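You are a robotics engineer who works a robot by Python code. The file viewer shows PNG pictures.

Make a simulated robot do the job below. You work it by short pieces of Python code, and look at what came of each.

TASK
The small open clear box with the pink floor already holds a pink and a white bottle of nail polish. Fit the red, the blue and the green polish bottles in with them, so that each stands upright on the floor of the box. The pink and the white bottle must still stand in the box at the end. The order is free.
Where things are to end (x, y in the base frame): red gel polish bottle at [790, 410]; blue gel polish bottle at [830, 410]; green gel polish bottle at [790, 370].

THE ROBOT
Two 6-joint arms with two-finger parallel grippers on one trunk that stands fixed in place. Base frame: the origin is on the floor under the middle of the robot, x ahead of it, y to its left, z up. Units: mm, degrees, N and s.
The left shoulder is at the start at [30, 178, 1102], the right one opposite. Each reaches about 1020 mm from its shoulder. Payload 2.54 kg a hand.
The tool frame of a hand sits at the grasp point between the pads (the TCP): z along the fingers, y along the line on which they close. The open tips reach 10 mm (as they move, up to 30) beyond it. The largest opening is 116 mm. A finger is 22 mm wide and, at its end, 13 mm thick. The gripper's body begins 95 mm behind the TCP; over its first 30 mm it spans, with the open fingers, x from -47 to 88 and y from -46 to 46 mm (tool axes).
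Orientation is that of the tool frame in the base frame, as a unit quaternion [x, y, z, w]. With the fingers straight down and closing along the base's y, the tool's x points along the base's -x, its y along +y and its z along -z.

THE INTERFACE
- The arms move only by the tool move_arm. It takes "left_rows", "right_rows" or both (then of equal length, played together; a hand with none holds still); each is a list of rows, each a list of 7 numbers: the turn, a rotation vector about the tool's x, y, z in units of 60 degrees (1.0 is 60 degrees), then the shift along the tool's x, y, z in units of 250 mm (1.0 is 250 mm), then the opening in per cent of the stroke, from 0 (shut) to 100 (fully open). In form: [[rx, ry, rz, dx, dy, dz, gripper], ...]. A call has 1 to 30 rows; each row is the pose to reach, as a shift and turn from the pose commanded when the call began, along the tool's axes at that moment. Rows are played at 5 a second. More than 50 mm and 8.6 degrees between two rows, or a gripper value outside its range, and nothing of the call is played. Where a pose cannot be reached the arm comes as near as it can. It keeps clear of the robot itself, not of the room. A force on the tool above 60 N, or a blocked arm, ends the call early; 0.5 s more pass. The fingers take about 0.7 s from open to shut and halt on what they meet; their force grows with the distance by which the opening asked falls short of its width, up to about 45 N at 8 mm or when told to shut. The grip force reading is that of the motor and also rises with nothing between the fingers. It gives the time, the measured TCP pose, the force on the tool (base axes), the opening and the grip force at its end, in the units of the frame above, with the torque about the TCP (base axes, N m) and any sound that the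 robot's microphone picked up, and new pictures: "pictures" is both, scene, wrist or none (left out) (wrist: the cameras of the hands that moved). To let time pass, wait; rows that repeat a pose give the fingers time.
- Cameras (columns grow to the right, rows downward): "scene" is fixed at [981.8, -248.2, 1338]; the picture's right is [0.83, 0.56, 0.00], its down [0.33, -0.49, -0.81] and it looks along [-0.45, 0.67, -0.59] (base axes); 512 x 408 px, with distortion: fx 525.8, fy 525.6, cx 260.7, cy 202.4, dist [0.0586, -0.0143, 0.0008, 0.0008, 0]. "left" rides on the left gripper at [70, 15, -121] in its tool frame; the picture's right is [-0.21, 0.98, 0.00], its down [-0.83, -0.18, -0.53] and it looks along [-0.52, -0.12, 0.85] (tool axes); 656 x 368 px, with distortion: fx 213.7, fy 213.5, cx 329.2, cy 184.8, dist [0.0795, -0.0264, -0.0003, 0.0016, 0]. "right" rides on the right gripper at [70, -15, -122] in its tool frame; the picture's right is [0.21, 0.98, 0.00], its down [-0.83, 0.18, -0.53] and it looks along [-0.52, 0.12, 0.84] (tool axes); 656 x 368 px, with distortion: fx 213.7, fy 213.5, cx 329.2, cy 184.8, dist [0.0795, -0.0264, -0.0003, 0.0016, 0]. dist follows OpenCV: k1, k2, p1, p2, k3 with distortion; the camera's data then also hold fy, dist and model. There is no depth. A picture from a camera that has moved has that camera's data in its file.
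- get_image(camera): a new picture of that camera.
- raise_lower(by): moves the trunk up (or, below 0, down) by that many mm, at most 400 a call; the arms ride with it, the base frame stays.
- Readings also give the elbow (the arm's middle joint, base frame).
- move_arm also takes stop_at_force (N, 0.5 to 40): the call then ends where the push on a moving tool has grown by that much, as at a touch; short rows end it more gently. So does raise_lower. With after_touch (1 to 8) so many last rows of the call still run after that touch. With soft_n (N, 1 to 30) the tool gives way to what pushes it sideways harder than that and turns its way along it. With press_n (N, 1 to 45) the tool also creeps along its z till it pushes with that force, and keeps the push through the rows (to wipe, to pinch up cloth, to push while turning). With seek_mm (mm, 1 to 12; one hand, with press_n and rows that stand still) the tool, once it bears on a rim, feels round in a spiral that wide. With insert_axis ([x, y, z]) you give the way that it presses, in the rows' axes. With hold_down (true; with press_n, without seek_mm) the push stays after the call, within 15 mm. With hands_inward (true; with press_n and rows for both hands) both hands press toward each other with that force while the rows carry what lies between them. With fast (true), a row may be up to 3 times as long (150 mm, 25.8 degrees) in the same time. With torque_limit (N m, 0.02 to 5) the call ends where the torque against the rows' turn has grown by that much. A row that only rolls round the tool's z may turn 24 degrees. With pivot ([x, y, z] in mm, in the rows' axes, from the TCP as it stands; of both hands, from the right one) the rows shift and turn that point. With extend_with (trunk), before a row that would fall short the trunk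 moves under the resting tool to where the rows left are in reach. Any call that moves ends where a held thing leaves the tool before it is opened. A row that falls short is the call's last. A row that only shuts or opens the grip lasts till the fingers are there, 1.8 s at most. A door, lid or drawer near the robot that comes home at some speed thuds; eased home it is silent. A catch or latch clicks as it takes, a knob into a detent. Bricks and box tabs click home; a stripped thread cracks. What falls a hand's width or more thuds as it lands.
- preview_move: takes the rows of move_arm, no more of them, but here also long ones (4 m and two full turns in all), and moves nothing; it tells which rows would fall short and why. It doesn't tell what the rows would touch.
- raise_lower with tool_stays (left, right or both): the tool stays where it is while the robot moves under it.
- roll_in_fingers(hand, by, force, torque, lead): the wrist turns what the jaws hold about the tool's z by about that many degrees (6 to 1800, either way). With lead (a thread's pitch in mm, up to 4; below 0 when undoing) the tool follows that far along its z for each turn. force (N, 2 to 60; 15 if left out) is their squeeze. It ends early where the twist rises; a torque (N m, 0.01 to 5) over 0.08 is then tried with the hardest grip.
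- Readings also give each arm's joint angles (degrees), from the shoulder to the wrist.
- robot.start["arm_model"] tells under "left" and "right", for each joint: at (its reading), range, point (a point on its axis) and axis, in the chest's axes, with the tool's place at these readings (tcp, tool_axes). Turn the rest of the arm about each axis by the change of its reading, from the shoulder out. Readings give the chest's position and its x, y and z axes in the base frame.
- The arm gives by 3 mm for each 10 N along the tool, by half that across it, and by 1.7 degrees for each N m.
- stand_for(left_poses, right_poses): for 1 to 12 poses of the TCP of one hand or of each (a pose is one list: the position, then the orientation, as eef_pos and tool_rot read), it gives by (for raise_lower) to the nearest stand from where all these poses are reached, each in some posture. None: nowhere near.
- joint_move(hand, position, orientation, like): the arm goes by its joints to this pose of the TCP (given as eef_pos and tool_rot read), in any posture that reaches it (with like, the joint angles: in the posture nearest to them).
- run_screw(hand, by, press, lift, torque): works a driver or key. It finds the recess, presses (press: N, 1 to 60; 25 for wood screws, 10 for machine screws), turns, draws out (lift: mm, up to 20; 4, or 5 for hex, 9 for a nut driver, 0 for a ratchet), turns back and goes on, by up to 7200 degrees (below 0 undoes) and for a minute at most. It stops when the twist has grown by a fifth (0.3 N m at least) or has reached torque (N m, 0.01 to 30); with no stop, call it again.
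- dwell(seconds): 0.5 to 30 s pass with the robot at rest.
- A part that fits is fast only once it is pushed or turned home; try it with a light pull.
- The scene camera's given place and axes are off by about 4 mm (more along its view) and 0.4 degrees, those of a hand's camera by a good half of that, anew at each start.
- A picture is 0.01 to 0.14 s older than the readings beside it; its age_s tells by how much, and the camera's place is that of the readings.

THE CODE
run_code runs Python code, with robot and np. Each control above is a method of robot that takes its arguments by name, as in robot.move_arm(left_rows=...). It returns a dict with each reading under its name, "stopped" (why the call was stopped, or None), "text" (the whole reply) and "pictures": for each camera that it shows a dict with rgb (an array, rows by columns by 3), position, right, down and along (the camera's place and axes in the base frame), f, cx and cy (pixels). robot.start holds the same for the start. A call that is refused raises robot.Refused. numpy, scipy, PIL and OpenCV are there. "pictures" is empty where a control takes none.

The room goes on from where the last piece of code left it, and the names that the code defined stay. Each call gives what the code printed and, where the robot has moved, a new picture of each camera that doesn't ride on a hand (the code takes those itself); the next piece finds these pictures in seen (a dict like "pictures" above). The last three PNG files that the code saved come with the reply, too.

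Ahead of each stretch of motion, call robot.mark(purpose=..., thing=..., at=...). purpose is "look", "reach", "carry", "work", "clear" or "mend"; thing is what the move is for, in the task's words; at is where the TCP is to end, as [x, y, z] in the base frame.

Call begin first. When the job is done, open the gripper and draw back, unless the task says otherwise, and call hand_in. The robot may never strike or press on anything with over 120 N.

Request:
begin()

```text
The code runs in /workdir/runs/start0.
t: 0.0
left_eef_pos: [358.2, 340.9, 1032.9]
left_tool_rot: [0.0, 1.0, 0.001, -0.001]
left_force: [-0.2, 0.3, 0.4]
left_torque: [0.0, 0.0, -0.05]
left_opening: 116.0
left_grip_force: 0.1
left_joint angles: [26.4, -2.0, 0.0, 122.3, 0.0, 89.9, -26.4]
left_elbow: [21.1, 170.9, 1452.6]
right_eef_pos: [535.8, 48.4, 1023.5]
right_tool_rot: [0.0, 1.0, -0.001, -0.001]
right_force: [0.4, -1.0, 0.2]
right_torque: [0.01, 0.01, 0.0]
right_opening: 115.7
right_grip_force: 0.0
right_joint angles: [-24.3, 26.8, 0.0, 116.7, 0.0, 89.9, 24.3]
right_elbow: [176.0, -114.2, 1414.8]
trunk travel left (down, up): [-150.0, 390.0]
chest position: [3.1, 1.6, 1100.5]
chest axes: [[1.0, 0.0, -0.0023], [0.0, 1.0, -0.001], [0.0023, 0.001, 1.0]]
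at 0 s; pictures: scene
```

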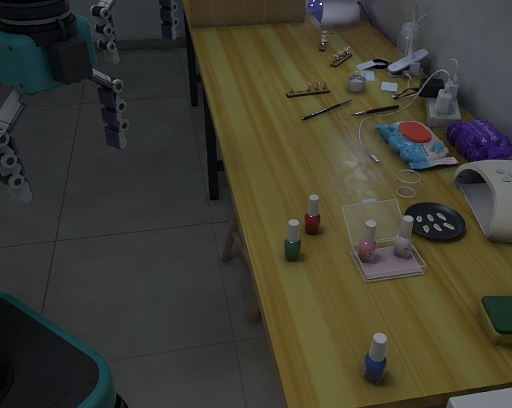

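```python
from PIL import Image
import cv2
print(robot.start.keys())
print(robot.start['arm_model'])
P={}
for c in ['scene','left','right']:
    r=robot.get_image(camera=c)
    p=r['pictures'][c]; P[c]=p
    print(c,{k:v for k,v in p.items() if k!='rgb'})
def save(p,name,box=None,s=2,g=1.0):
    im=p['rgb'] if isinstance(p,dict) else p
    im=np.array(im)
    if box: im=im[box[1]:box[3],box[0]:box[2]]
    im=(255*(im/255.)**g).clip(0,255).astype(np.uint8)
    im=cv2.resize(im,None,fx=s,fy=s,interpolation=cv2.INTER_CUBIC)
    Image.fromarray(im).save(name)
save(P['scene'],'s.png',s=3,g=0.7)
save(P['left'],'l.png',s=2,g=0.8)
save(P['right'],'r.png',s=2,g=0.8)
```

```text
dict_keys(['stopped', 'text', 't', 'left_eef_pos', 'left_tool_rot', 'left_force', 'left_torque', 'left_opening', 'left_grip_force', 'left_joint angles', 'left_elbow', 'right_eef_pos', 'right_tool_rot', 'right_force', 'right_torque', 'right_opening', 'right_grip_force', 'right_joint angles', 'right_elbow', 'trunk travel left (down, up)', 'chest position', 'chest axes', 'pictures', 'arm_model'])
{'left': {'at': [26.4, -1.99, 0.0, 122.32, 0.02, 89.93, -26.4], 'range': [[-129.0, 129.0], [-52.0, 84.0], [0.0, 0.0], [28.0, 167.0], [-164.0, 164.0], [-115.0, 115.0], [-172.0, 172.0]], 'point': [[27.8, 177.2, -162.2], [27.5, 177.0, 1.6], [23.9, 175.3, 107.6], [15.7, 171.2, 354.9], [263.1, 294.0, 181.1], [352.7, 338.5, 181.3], [352.9, 338.6, 116.3]], 'axis': [[-0.0023, -0.001, 1.0], [0.0, 0.0, 0.0], [0.0, 0.0, 0.0], [0.0, 0.0, 0.0], [-0.8957, -0.4447, -0.0025], [-0.4446, 0.8957, -0.0006], [-0.0036, -0.0012, 1.0]], 'slides': [False, False, False, False, False, False, False], 'tcp': [353.6, 338.8, -63.7], 'tool_axes': [[-1.0, -0.0001, -0.0036], [-0.0001, 1.0, 0.0012], [0.0036, 0.0012, -1.0]]}, 'right': {'at': [-24.27,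 26.85, 0.0, 116.7, -0.03, 89.93, 24.26], 'range': [[-129.0, 129.0], [-52.0, 84.0], [0.0, 0.0], [28.0, 167.0], [-164.0, 164.0], [-115.0, 115.0], [-172.0, 172.0]], 'point': [[27.8, -179.1, -162.5], [27.5, -179.2, 1.2], [70.9, -159.6, 96.0], [172.3, -113.9, 317.1], [438.5, 6.1, 171.2], [529.7, 47.2, 171.4], [529.9, 47.3, 106.4]], 'axis': [[0.0023, 0.001, -1.0], [0.0, 0.0, 0.0], [0.0, 0.0, 0.0], [0.0, 0.0, 0.0], [0.9116, 0.411, 0.0025], [-0.411, 0.9116, -0.0006], [0.0037, 0.001, -1.0]], 'slides': [False, False, False, False, False, False, False], 'tcp': [530.6, 47.5, -73.6], 'tool_axes': [[-1.0, -0.0001, -0.0037], [-0.0001, 1.0, 0.001], [0.0037, 0.001, -1.0]]}}
scene {'position': array([ 981.8, -248.2, 1338. ]), 'right': array([0.8306, 0.5568, 0.    ]), 'down': array([ 0.3281, -0.4893, -0.808 ]), 'along': array([-0.45  ,  0.6712, -0.5891]), 'f': 525.8, 'cx': 260.7, 'cy': 202.4, 'fy': 525.6, 'dist': array([ 0.0586, -0.0143,  0.0008,  0.0008,  0.    ]), 'model': 'radial', 'age_s': 0.063}
left {'position': array([ 289.9,  356.4, 1154.9]), 'right': array([ 0.214 ,  0.9768, -0.0015]), 'down': array([ 0.8273, -0.1805,  0.532 ]), 'along': array([ 0.5194, -0.1151, -0.8468]), 'f': 213.7, 'cx': 329.2, 'cy': 184.8, 'fy': 213.5, 'dist': array([ 0.0795, -0.0264, -0.0003,  0.0016,  0.    ]), 'model': 'radial', 'age_s': 0.019}
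right {'position': array([ 464.7,   35.4, 1145.2]), 'right': array([-0.2148,  0.9767, -0.0011]), 'down': array([0.8257, 0.1821, 0.5339]), 'along': array([ 0.5216,  0.1138, -0.8455]), 'f': 213.7, 'cx': 329.2, 'cy': 184.8, 'fy': 213.5, 'dist': array([ 0.0795, -0.0264, -0.0003,  0.0016,  0.    ]), 'model': 'radial', 'age_s': 0.037}
at 0 s; pictures: s.png, l.png, r.png
```

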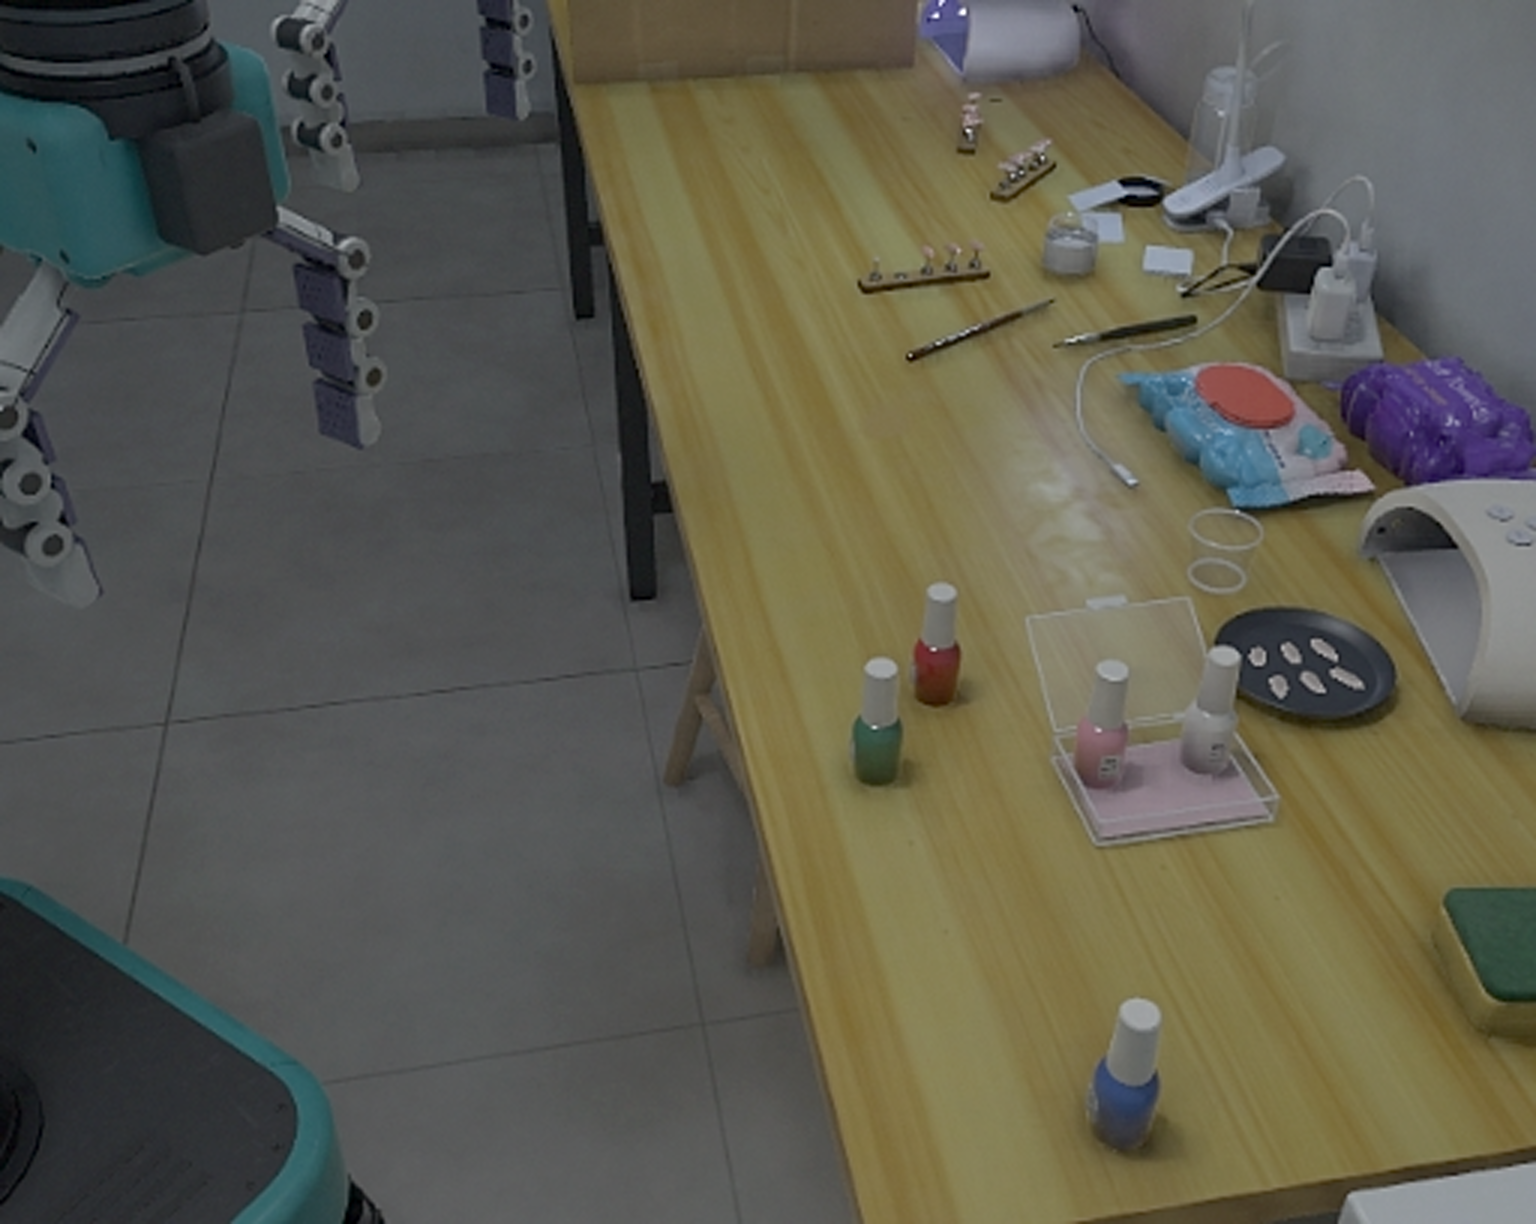

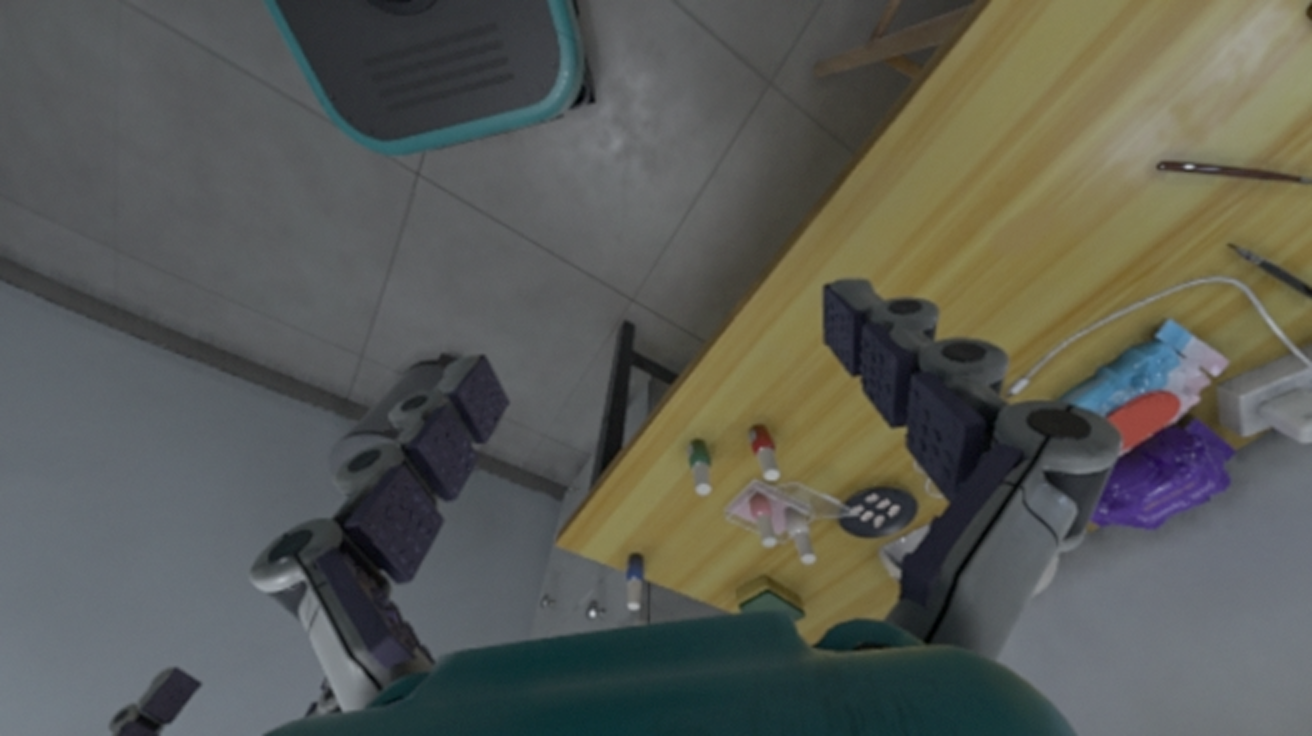

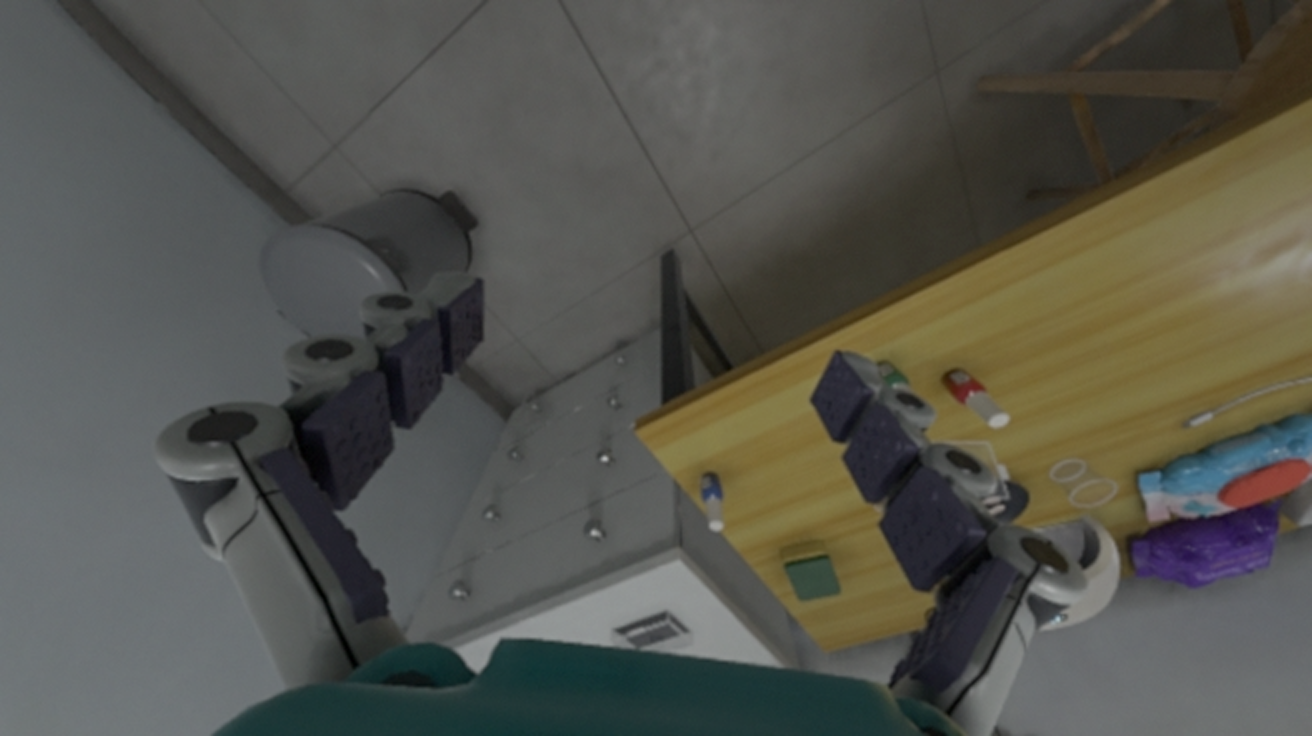

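```python
def zoom(p,name,box,s=8,g=0.7,step=10,marks=None):
    im=np.array(p['rgb'])[box[1]:box[3],box[0]:box[2]]
    im=(255*(im/255.)**g).clip(0,255).astype(np.uint8)
    im=cv2.resize(im,None,fx=s,fy=s,interpolation=cv2.INTER_CUBIC)
    im=np.ascontiguousarray(im)
    for u in range((box[0]//step+1)*step,box[2],step):
        x=int((u-box[0]+.5)*s); cv2.line(im,(x,0),(x,8),(255,255,0),1); cv2.putText(im,str(u),(x-12,20),0,0.38,(255,255,0),1)
    for v in range((box[1]//step+1)*step,box[3],step):
        y=int((v-box[1]+.5)*s); cv2.line(im,(0,y),(8,y),(255,255,0),1); cv2.putText(im,str(v),(10,y+4),0,0.38,(255,255,0),1)
    if marks is not None:
        for m in marks:
            cv2.circle(im,(int(round((m[0]-box[0]+.5)*s)),int(round((m[1]-box[1]+.5)*s))),1,(255,0,0),-1)
    Image.fromarray(im).save(name)
def KK(p): return np.array([[p['f'],0,p['cx']],[0,p['fy'],p['cy']],[0,0,1]])
def RR(p): 
    R=np.array([p['right'],p['down'],p['along']]); U,S,V=np.linalg.svd(R); return U@V
def ray(p,uv):
    n=cv2.undistortPointsIter(np.array([[uv]],float),KK(p),np.array(p['dist']),None,None,(3,100,1e-9))[0,0]
    d=RR(p).T@np.array([n[0],n[1],1]); return np.array(p['position'],float),d/np.linalg.norm(d)
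def proj(p,X):
    X=np.atleast_2d(np.array(X,float)); c=(X-p['position'])@RR(p).T
    return cv2.projectPoints(c,np.zeros(3),np.zeros(3),KK(p),np.array(p['dist']))[0][:,0]
def onz(p,uv,z):
    o,d=ray(p,uv); return o+d*(z-o[2])/d[2]
def tri(obs):
    A=np.zeros((3,3));b=np.zeros(3);rs=[ray(p,uv) for p,uv in obs]
    for o,d in rs:
        M=np.eye(3)-np.outer(d,d);A+=M;b+=M@o
    X=np.linalg.solve(A,b)
    return X.round(1),[round(float(np.linalg.norm(np.cross(X-o,d))),1) for o,d in rs]
zoom(P['scene'],'s.png',(270,180,440,300),s=8)
zoom(P['left'],'l.png',(300,200,440,320),s=9)
zoom(P['right'],'r.png',(330,165,530,280),s=7)
```

```text
at 0 s; pictures: s.png, l.png, r.png
```

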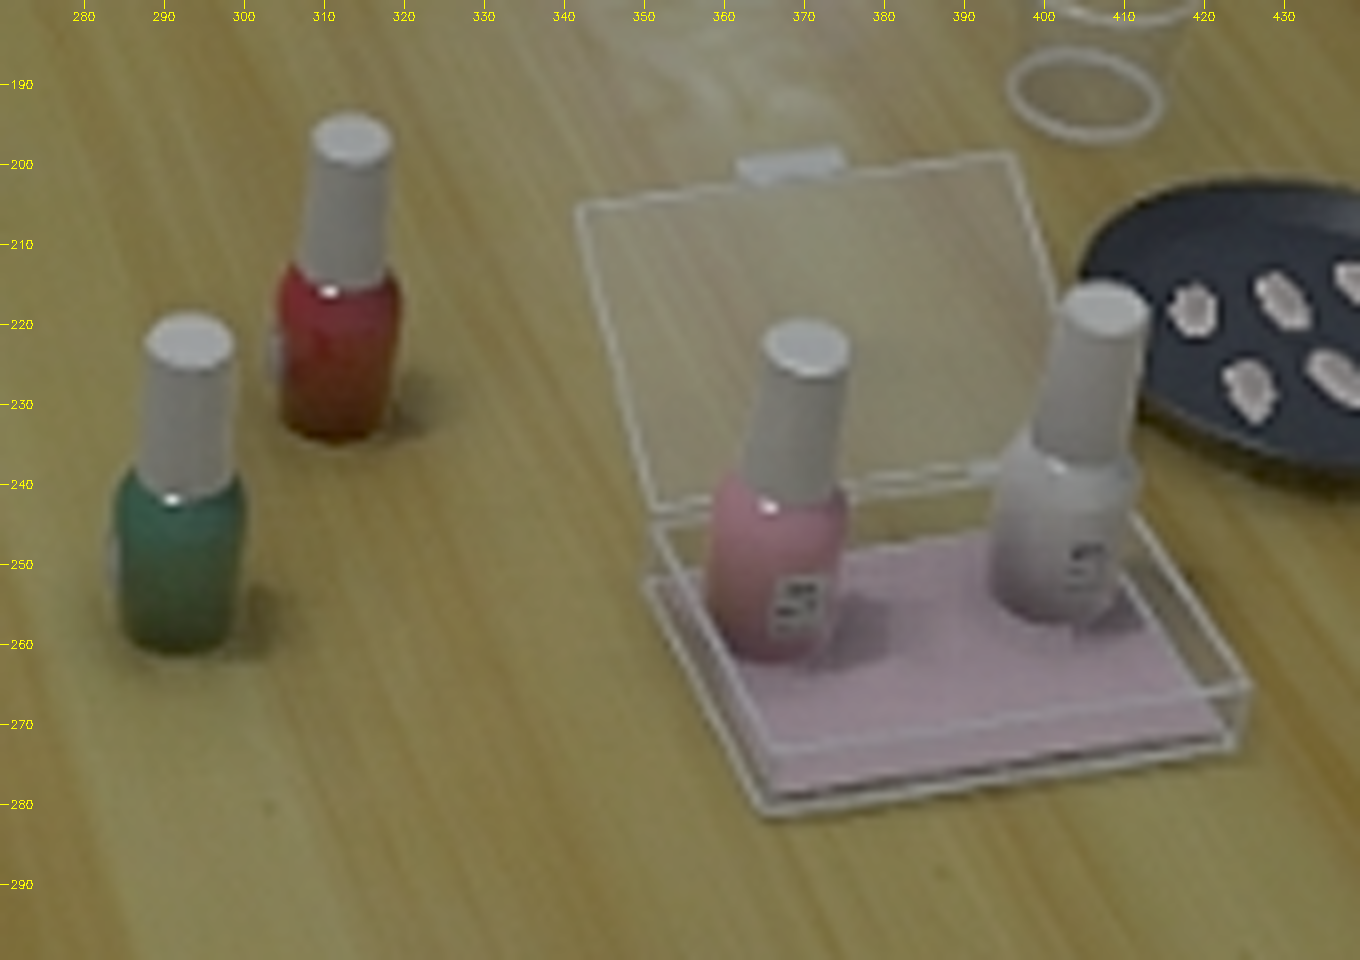

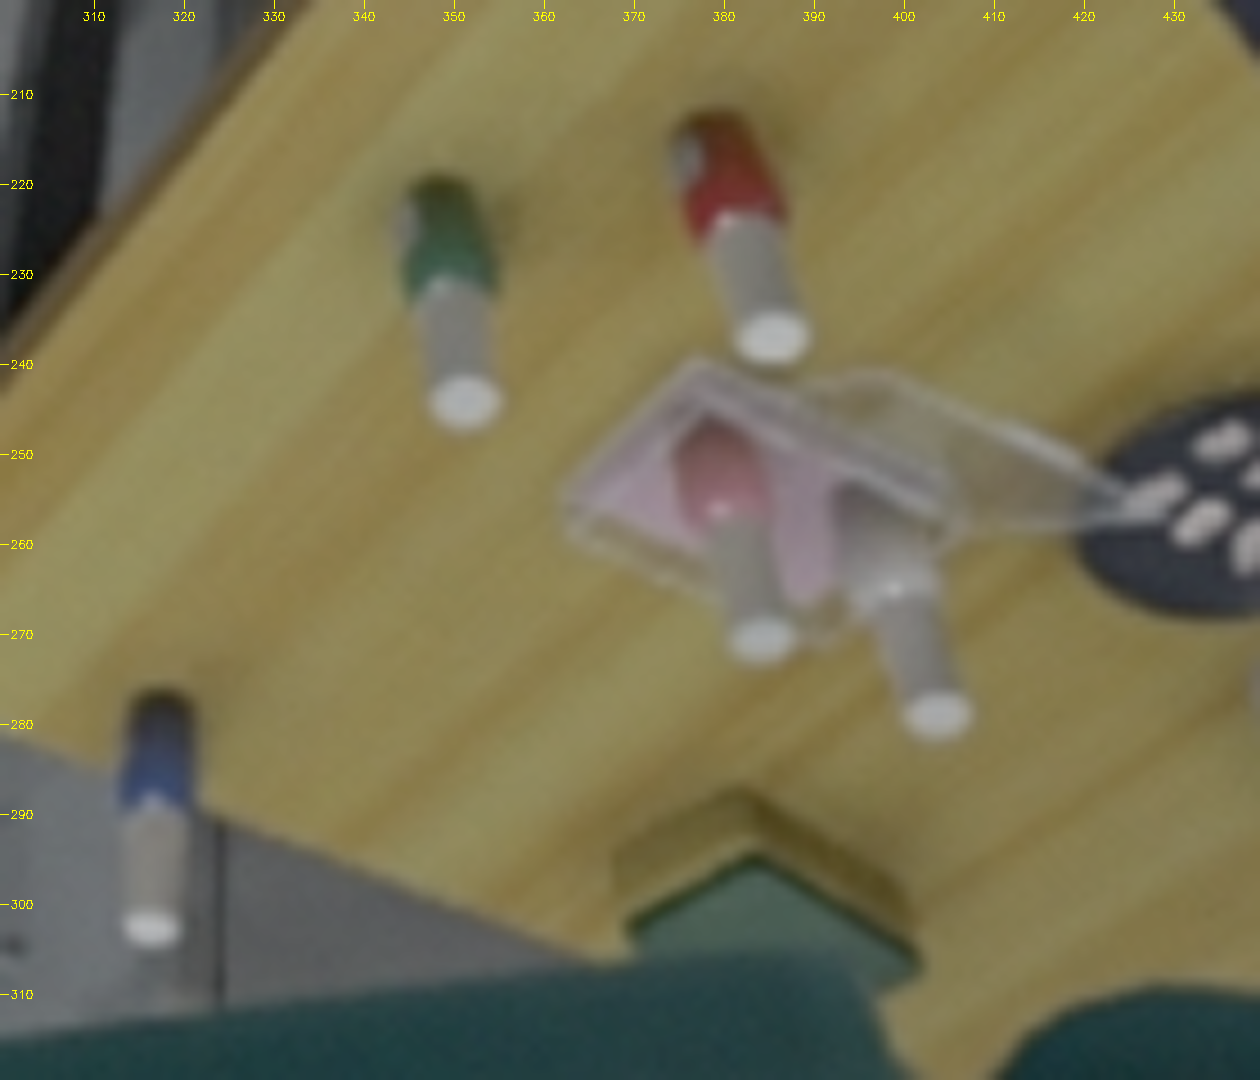

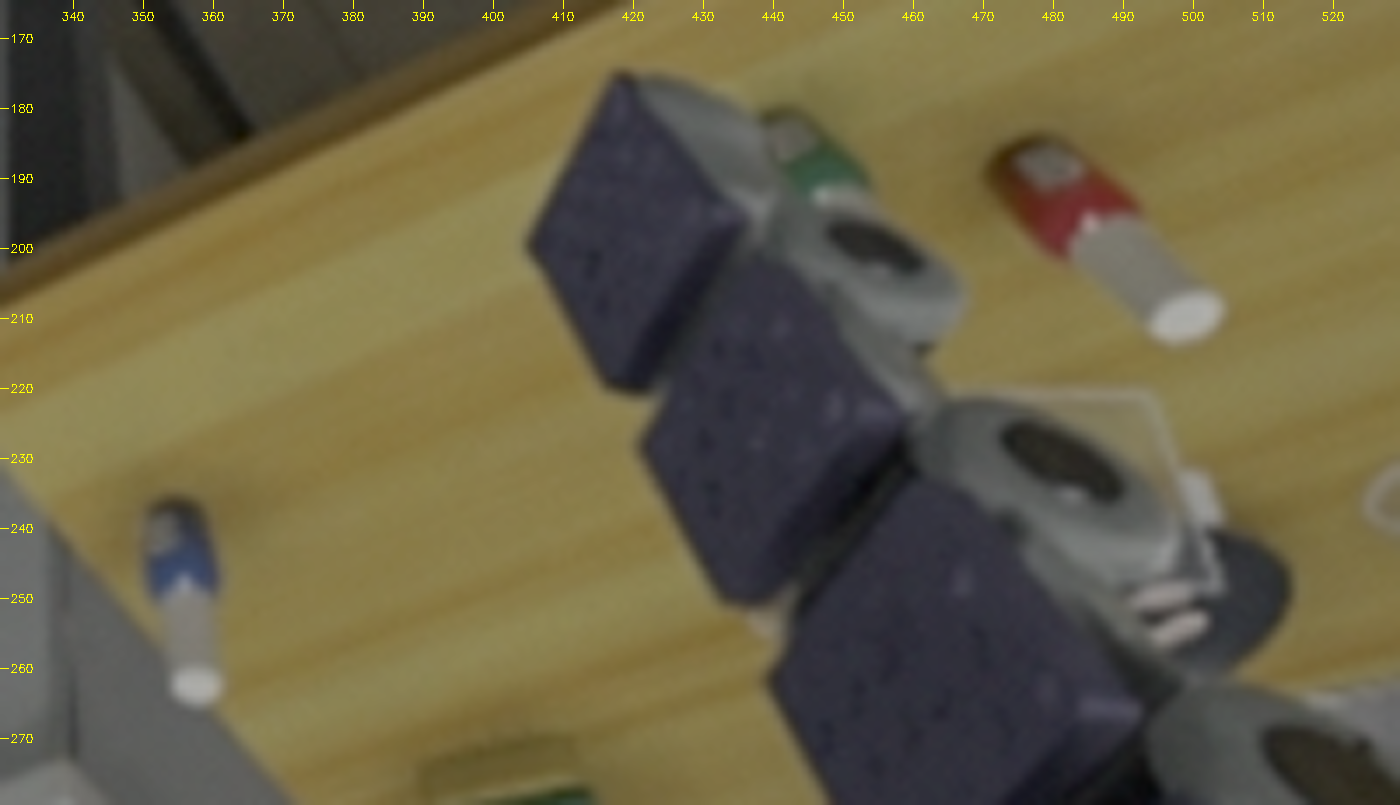

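```python
S,L,Rr=P['scene'],P['left'],P['right']
def zz(box,s): return lambda x,y:(box[0]+x/s-.5,box[1]+y/s-.5)
a=zz((270,180),8);b=zz((300,200),9);c=zz((330,165),7)
obs0={'red':[(S,a(352,139)),(L,b(772,338)),(Rr,c(1186,317))],
'green':[(S,a(190,341)),(L,b(465,403))],
'pink':[(S,a(806,347)),(L,b(762,640))],
'white':[(S,a(1105,308)),(L,b(938,716))],
'blue':[(S,(1140/3-.5,1017/3-.5)),(L,b(152,929)),(Rr,c(197,686))],
'lidL':[(S,a(578,208)),(L,b(875,372)),(Rr,c(1150,395))],
'lidR':[(S,a(1010,155)),(L,b(1155,515)),(Rr,c(1220,588))],
'boxBL0':[(S,a(647,583)),(L,b(697,358))],
'boxFL0':[(S,a(762,815)),(L,b(560,492))],
'boxFL1':[(S,a(775,750)),(L,b(570,535))],
'boxFR1':[(S,a(1247,685)),(L,b(828,645))],
}
for k,o in obs0.items(): print(k,tri(o))
zoom(S,'s.png',(340,320,410,395),s=12)
```

```text
red (array([652.1, 401.3, 820.1]), [2.4, 0.8, 1.6])
green (array([658.8, 325.5, 820.3]), [0.6, 0.6])
pink (array([761.6, 388.6, 822.2]), [1.0, 1.0])
white (array([805.1, 433.1, 821.4]), [1.7, 1.7])
blue (array([864.8, 191.7, 816.1]), [0.9, 2.4, 1.5])
lidL (array([691.6, 429.7, 800.6]), [3.1, 2.3, 1.1])
lidR (array([760.4, 499. , 800.2]), [3.6, 2.3, 1.8])
boxBL0 (array([735.2, 388.9, 747.1]), [1.1, 1.1])
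boxFL0 (array([784.2, 340.8, 746.7]), [0.3, 0.3])
boxFL1 (array([784.1, 341.9, 763.1]), [0.6, 0.6])
boxFR1 (array([853. , 413.8, 761.3]), [0.2, 0.2])
at 0 s; pictures: s.png
```

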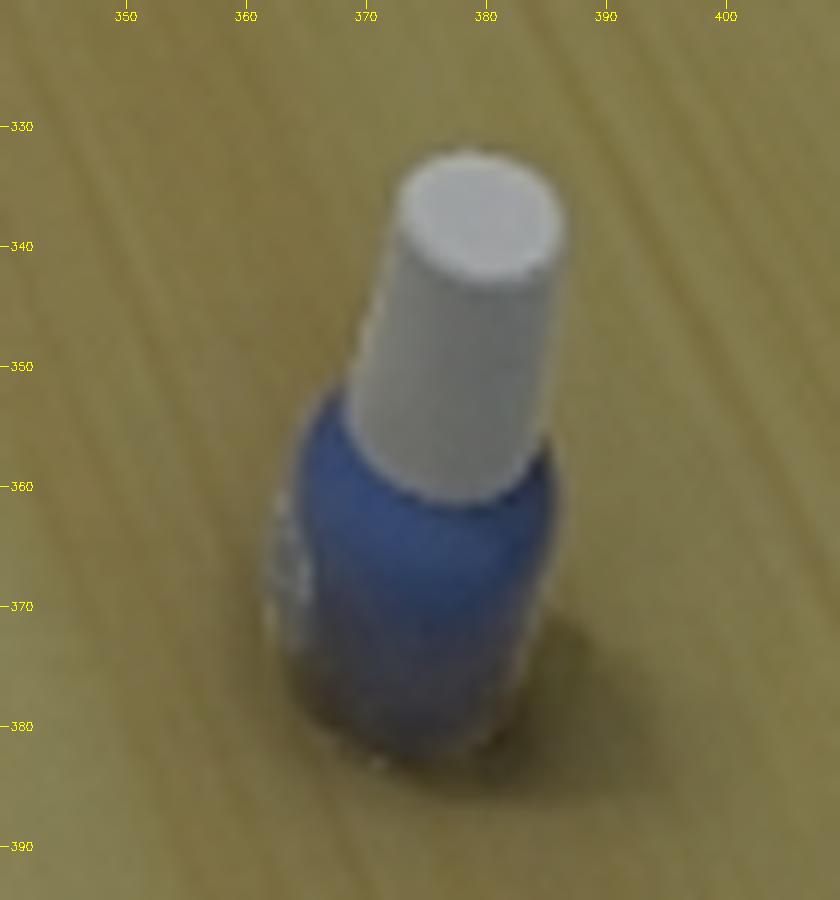

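```python
from scipy.spatial.transform import Rotation as Ro, Slerp
def ori(phi,th):
    p,t=np.radians([phi,th]); z=np.array([np.sin(t)*np.cos(p),np.sin(t)*np.sin(p),-np.cos(t)]); y=np.array([-np.sin(p),np.cos(p),0]); 
    return Ro.from_matrix(np.c_[np.cross(y,z),y,z])
cmd={'p':np.array(robot.start['left_eef_pos'],float),'R':Ro.from_quat(robot.start['left_tool_rot']),'g':100.}
def row(p,R,g):
    Ri=cmd['R'].inv()
    return list((Ri*R).as_rotvec(degrees=True)/60)+list(Ri.apply(np.array(p,float)-cmd['p'])/250)+[float(g)]
for name,p,ph,ths in [('green pick',(655,327,830),-15,(20,25)),('green place',(783,372,830),-35,(15,20,25)),('green place hi',(783,372,920),-35,(15,20,25)),
                  ('red place',(783,408,830),46,(10,15,20)),('red hi',(783,408,920),46,(10,15,20)),('blue pick',(860,192,830),0,(25,30,35)),('blue place',(825,414,830),-25,(25,30,35,40)),('blue place hi',(825,414,880),-25,(30,35,40))]:
    for th in ths:
        r=robot.preview_move(left_rows=[row(p,ori(ph,th),40)])
        print(name,ph,th,r['text'][:300].replace('\n',' | '))
```

```text
green pick -15 20 every row is in reach
green pick -15 25 every row is in reach
green place -35 15 every row is in reach
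green place -35 20 every row is in reach
green place -35 25 every row is in reach
green place hi -35 15 every row is in reach
green place hi -35 20 every row is in reach
green place hi -35 25 every row is in reach
red place 46 10 every row is in reach
red place 46 15 every row is in reach
red place 46 20 every row is in reach
red hi 46 10 every row is in reach
red hi 46 15 every row is in reach
red hi 46 20 every row is in reach
blue pick 0 25 every row is in reach
blue pick 0 30 every row is in reach
blue pick 0 35 every row is in reach
blue place -25 25 every row is in reach
blue place -25 30 every row is in reach
blue place -25 35 every row is in reach
blue place -25 40 every row is in reach
blue place hi -25 30 every row is in reach
blue place hi -25 35 every row is in reach
blue place hi -25 40 every row is in reach
at 0 s; pictures: scene
```

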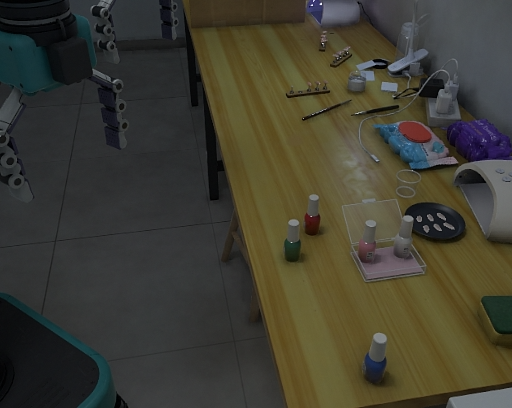

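```python
LOG=[]
def plan(way,v=180.,w=35.,nmin=3,blend=0.35,gfrac=0.8):
    # way: list of (p,R,g); smooth path through rounded corners, eased timing
    pts=[cmd['p']]+[np.array(x[0],float) for x in way]; Rs=[cmd['R']]+[x[1] for x in way]; gs=[cmd['g']]+[x[2] for x in way]
    d=[max(np.linalg.norm(pts[i+1]-pts[i])/v,np.degrees((Rs[i].inv()*Rs[i+1]).magnitude())/w,1e-3) for i in range(len(way))]
    s=np.r_[0,np.cumsum(d)];T=s[-1]
    sl=Slerp(s,Ro.concatenate(Rs)); pts=np.array(pts)
    lin=lambda t:np.array([np.interp(t,s,pts[:,k]) for k in range(3)])
    def pos(t):
        for i in range(1,len(s)-1):
            b=blend*min(d[i-1],d[i])
            if abs(t-s[i])<b:
                q=(t-s[i]+b)/(2*b); return (1-q)**2*lin(s[i]-b)+2*q*(1-q)*pts[i]+q*q*lin(s[i]+b)
        return lin(t)
    n=max(nmin,int(np.ceil((T+0.6)*5)))
    tt=np.linspace(0,n/5,400); ta=min(0.6,n/10); vel=np.minimum(1,np.minimum(tt/ta,(n/5-tt)/ta)); cs=np.cumsum(vel); cs=cs/cs[-1]*T
    ts=np.clip(np.interp(np.arange(1,n+1)/5,tt,cs),0,T)
    return [(pos(t),sl(t),float(np.interp(t,s,gs))) for t in ts]
def play(poses,pictures='both',**kw):
    r=robot.move_arm(left_rows=[row(*x) for x in poses],**({'pictures':pictures} if pictures else {}),**kw)
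    if r['stopped']:
        cmd.update(p=np.array(r['left_eef_pos'],float),R=Ro.from_quat(r['left_tool_rot']),g=poses[-1][2])
    else: cmd.update(p=np.array(poses[-1][0],float),R=poses[-1][1],g=poses[-1][2])
    LOG.append(r)
    print('t',r['t'],'stop',r['stopped'],'pos',r['left_eef_pos'],'aim',np.round(poses[-1][0],1),'rot err',(Ro.from_quat(r['left_tool_rot'])*poses[-1][1].inv()).as_rotvec(degrees=True).round(2),'F',r['left_force'],'open',r['left_opening'],'grip',r['left_grip_force'])
    for ln in r['text'].split('\n'):
        if not ln.startswith(('left_','right_','t:','chest','trunk travel')): print('  >',ln)
    return r
def go(way,pictures='both',v=180.,w=35.,blend=0.35,nmin=3,**kw): return play(plan(way,v=v,w=w,blend=blend,nmin=nmin),pictures,**kw)
G=lambda mm:mm/116*100
Rg=ori(-20,22); zg=Rg.apply([0,0,1])
grasp=np.array([659,325.5,802])-23*zg
robot.mark(purpose='reach',thing='green gel polish bottle',at=[float(x) for x in grasp.round()])
r=go([(grasp-50*zg,Rg,G(42))],v=200)
A1=r['pictures']; A1r=r
save(A1['left'],'l.png',s=2,g=0.8); zoom(A1['scene'],'s.png',(180,60,440,300),s=5,step=20)
```

```text
t 3.5 stop None pos [629.3, 332.0, 871.8] aim [633.3 334.9 869.7] rot err [-0.13 -0.1   0.04] F [0.6, 0.0, -1.0] open 43.2 grip 0.2
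  > left joints allow a turn about the tool's z of: [130.0, -210.0]
at 4 s; pictures: scene, l.png, s.png
```

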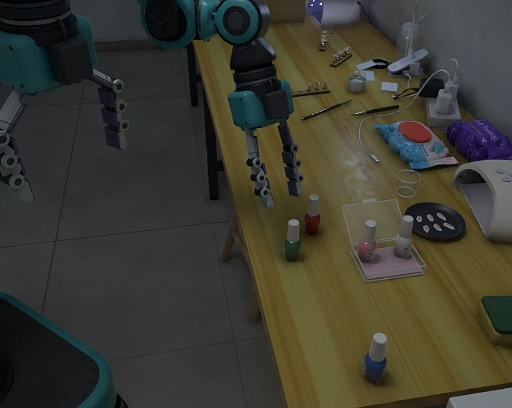

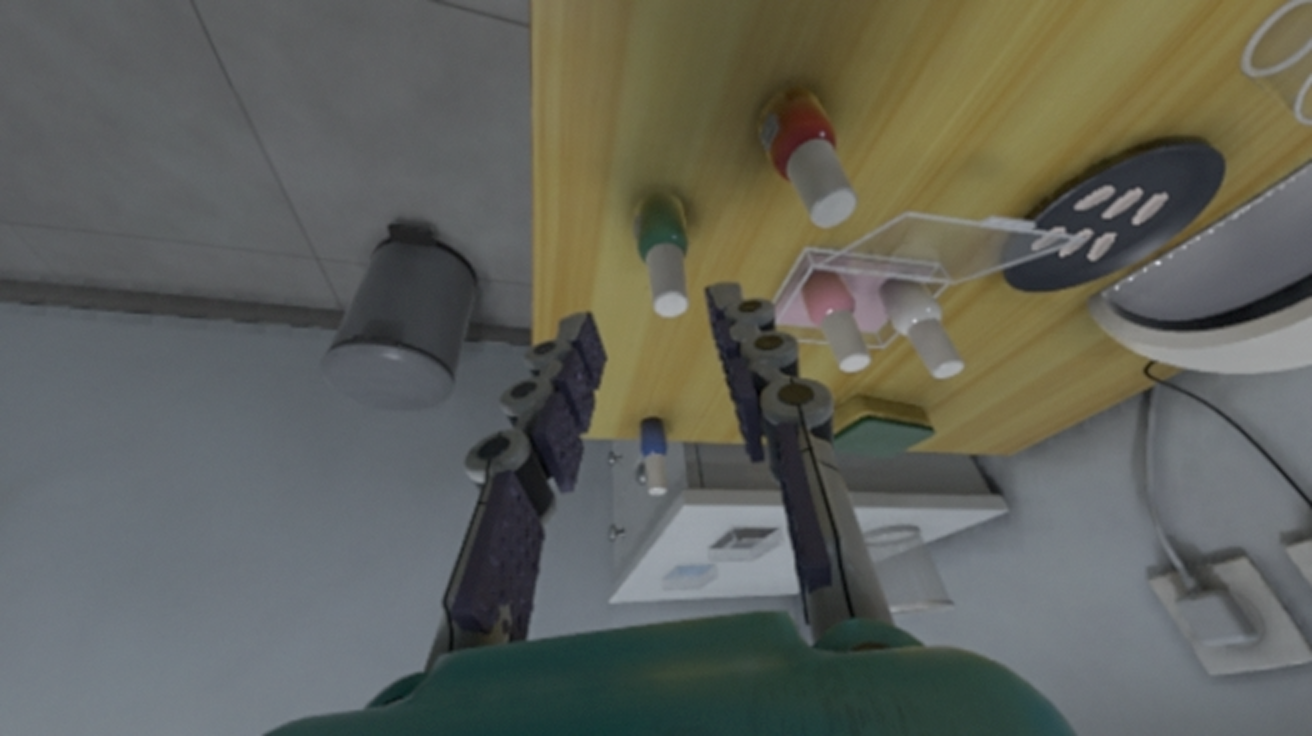

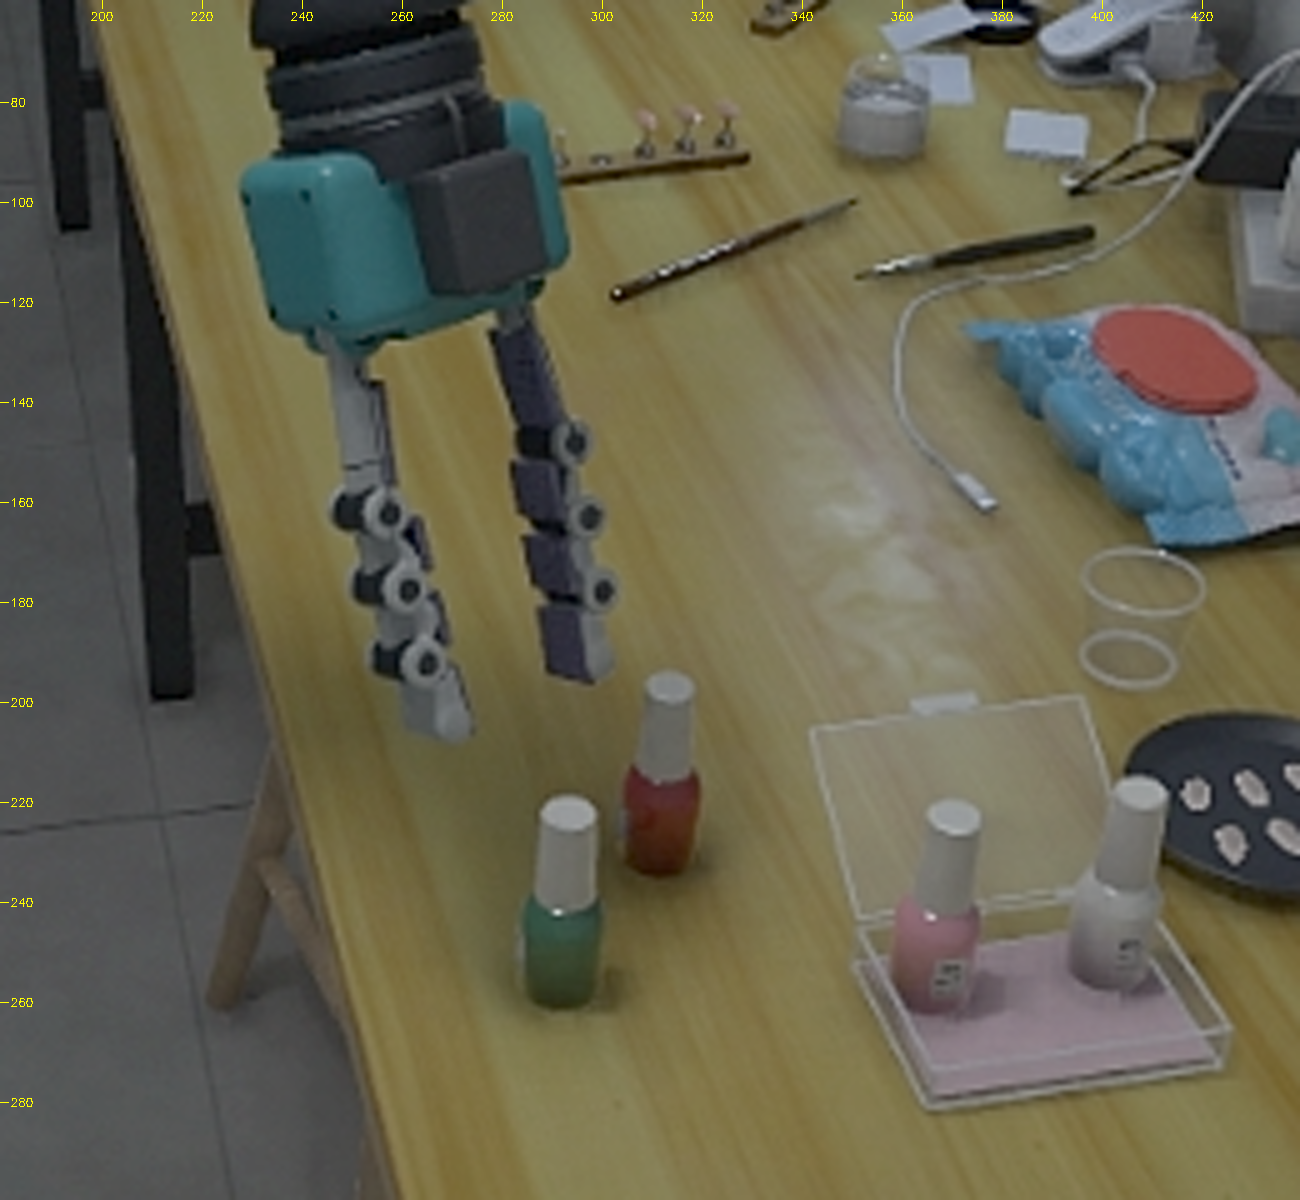

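```python
r=robot.get_image(camera='left'); print(r['text']); L1=r['pictures']['left']
S1=robot.get_image(camera='scene')['pictures']['scene']
print(A1r['text'])
print({k:v for k,v in L1.items() if k!='rgb'})
zoom(L1,'l.png',(250,85,400,260),s=7,g=.8)
zoom(L1,'l2.png',(370,35,550,200),s=7,g=.8)
zoom(S1,'s.png',(240,135,330,270),s=9)
```

```text
taken
t: 3.5
left_eef_pos: [629.3, 332.0, 871.8]
left_tool_rot: [0.17, 0.967, -0.034, 0.189]
left_force: [0.6, 0.0, -1.0]
left_torque: [0.03, -0.01, 0.01]
left_opening: 43.2
left_grip_force: 0.2
left_joint angles: [19.9, 43.1, 0.0, 142.2, 14.7, 73.0, -42.0]
left_elbow: [256.2, 262.3, 1362.2]
right_eef_pos: [535.5, 48.7, 1023.3]
right_tool_rot: [0.0, 1.0, -0.001, -0.001]
right_force: [-0.1, -0.2, -1.0]
right_torque: [-0.03, 0.01, -0.02]
right_opening: 115.7
right_grip_force: 0.1
right_joint angles: [-24.3, 26.7, 0.0, 116.7, -0.1, 90.0, 24.3]
right_elbow: [176.8, -113.4, 1418.0]
left joints allow a turn about the tool's z of: [130.0, -210.0]
trunk travel left (down, up): [-150.0, 390.0]
chest position: [3.0, 0.8, 1101.9]
chest axes: [[1.0, 0.0, -0.0031], [0.0, 1.0, -0.0012], [0.0031, 0.0012, 1.0]]
{'position': array([531.5, 384.5, 957. ]), 'right': array([0.5187, 0.8511, 0.0808]), 'down': array([ 0.4678, -0.3617,  0.8065]), 'along': array([ 0.7156, -0.3804, -0.5858]), 'f': 213.7, 'cx': 329.2, 'cy': 184.8, 'fy': 213.5, 'dist': array([ 0.0795, -0.0264, -0.0003,  0.0016,  0.    ]), 'model': 'radial', 'age_s': 0.045}
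at 4 s; pictures: l.png, l2.png, s.png
```

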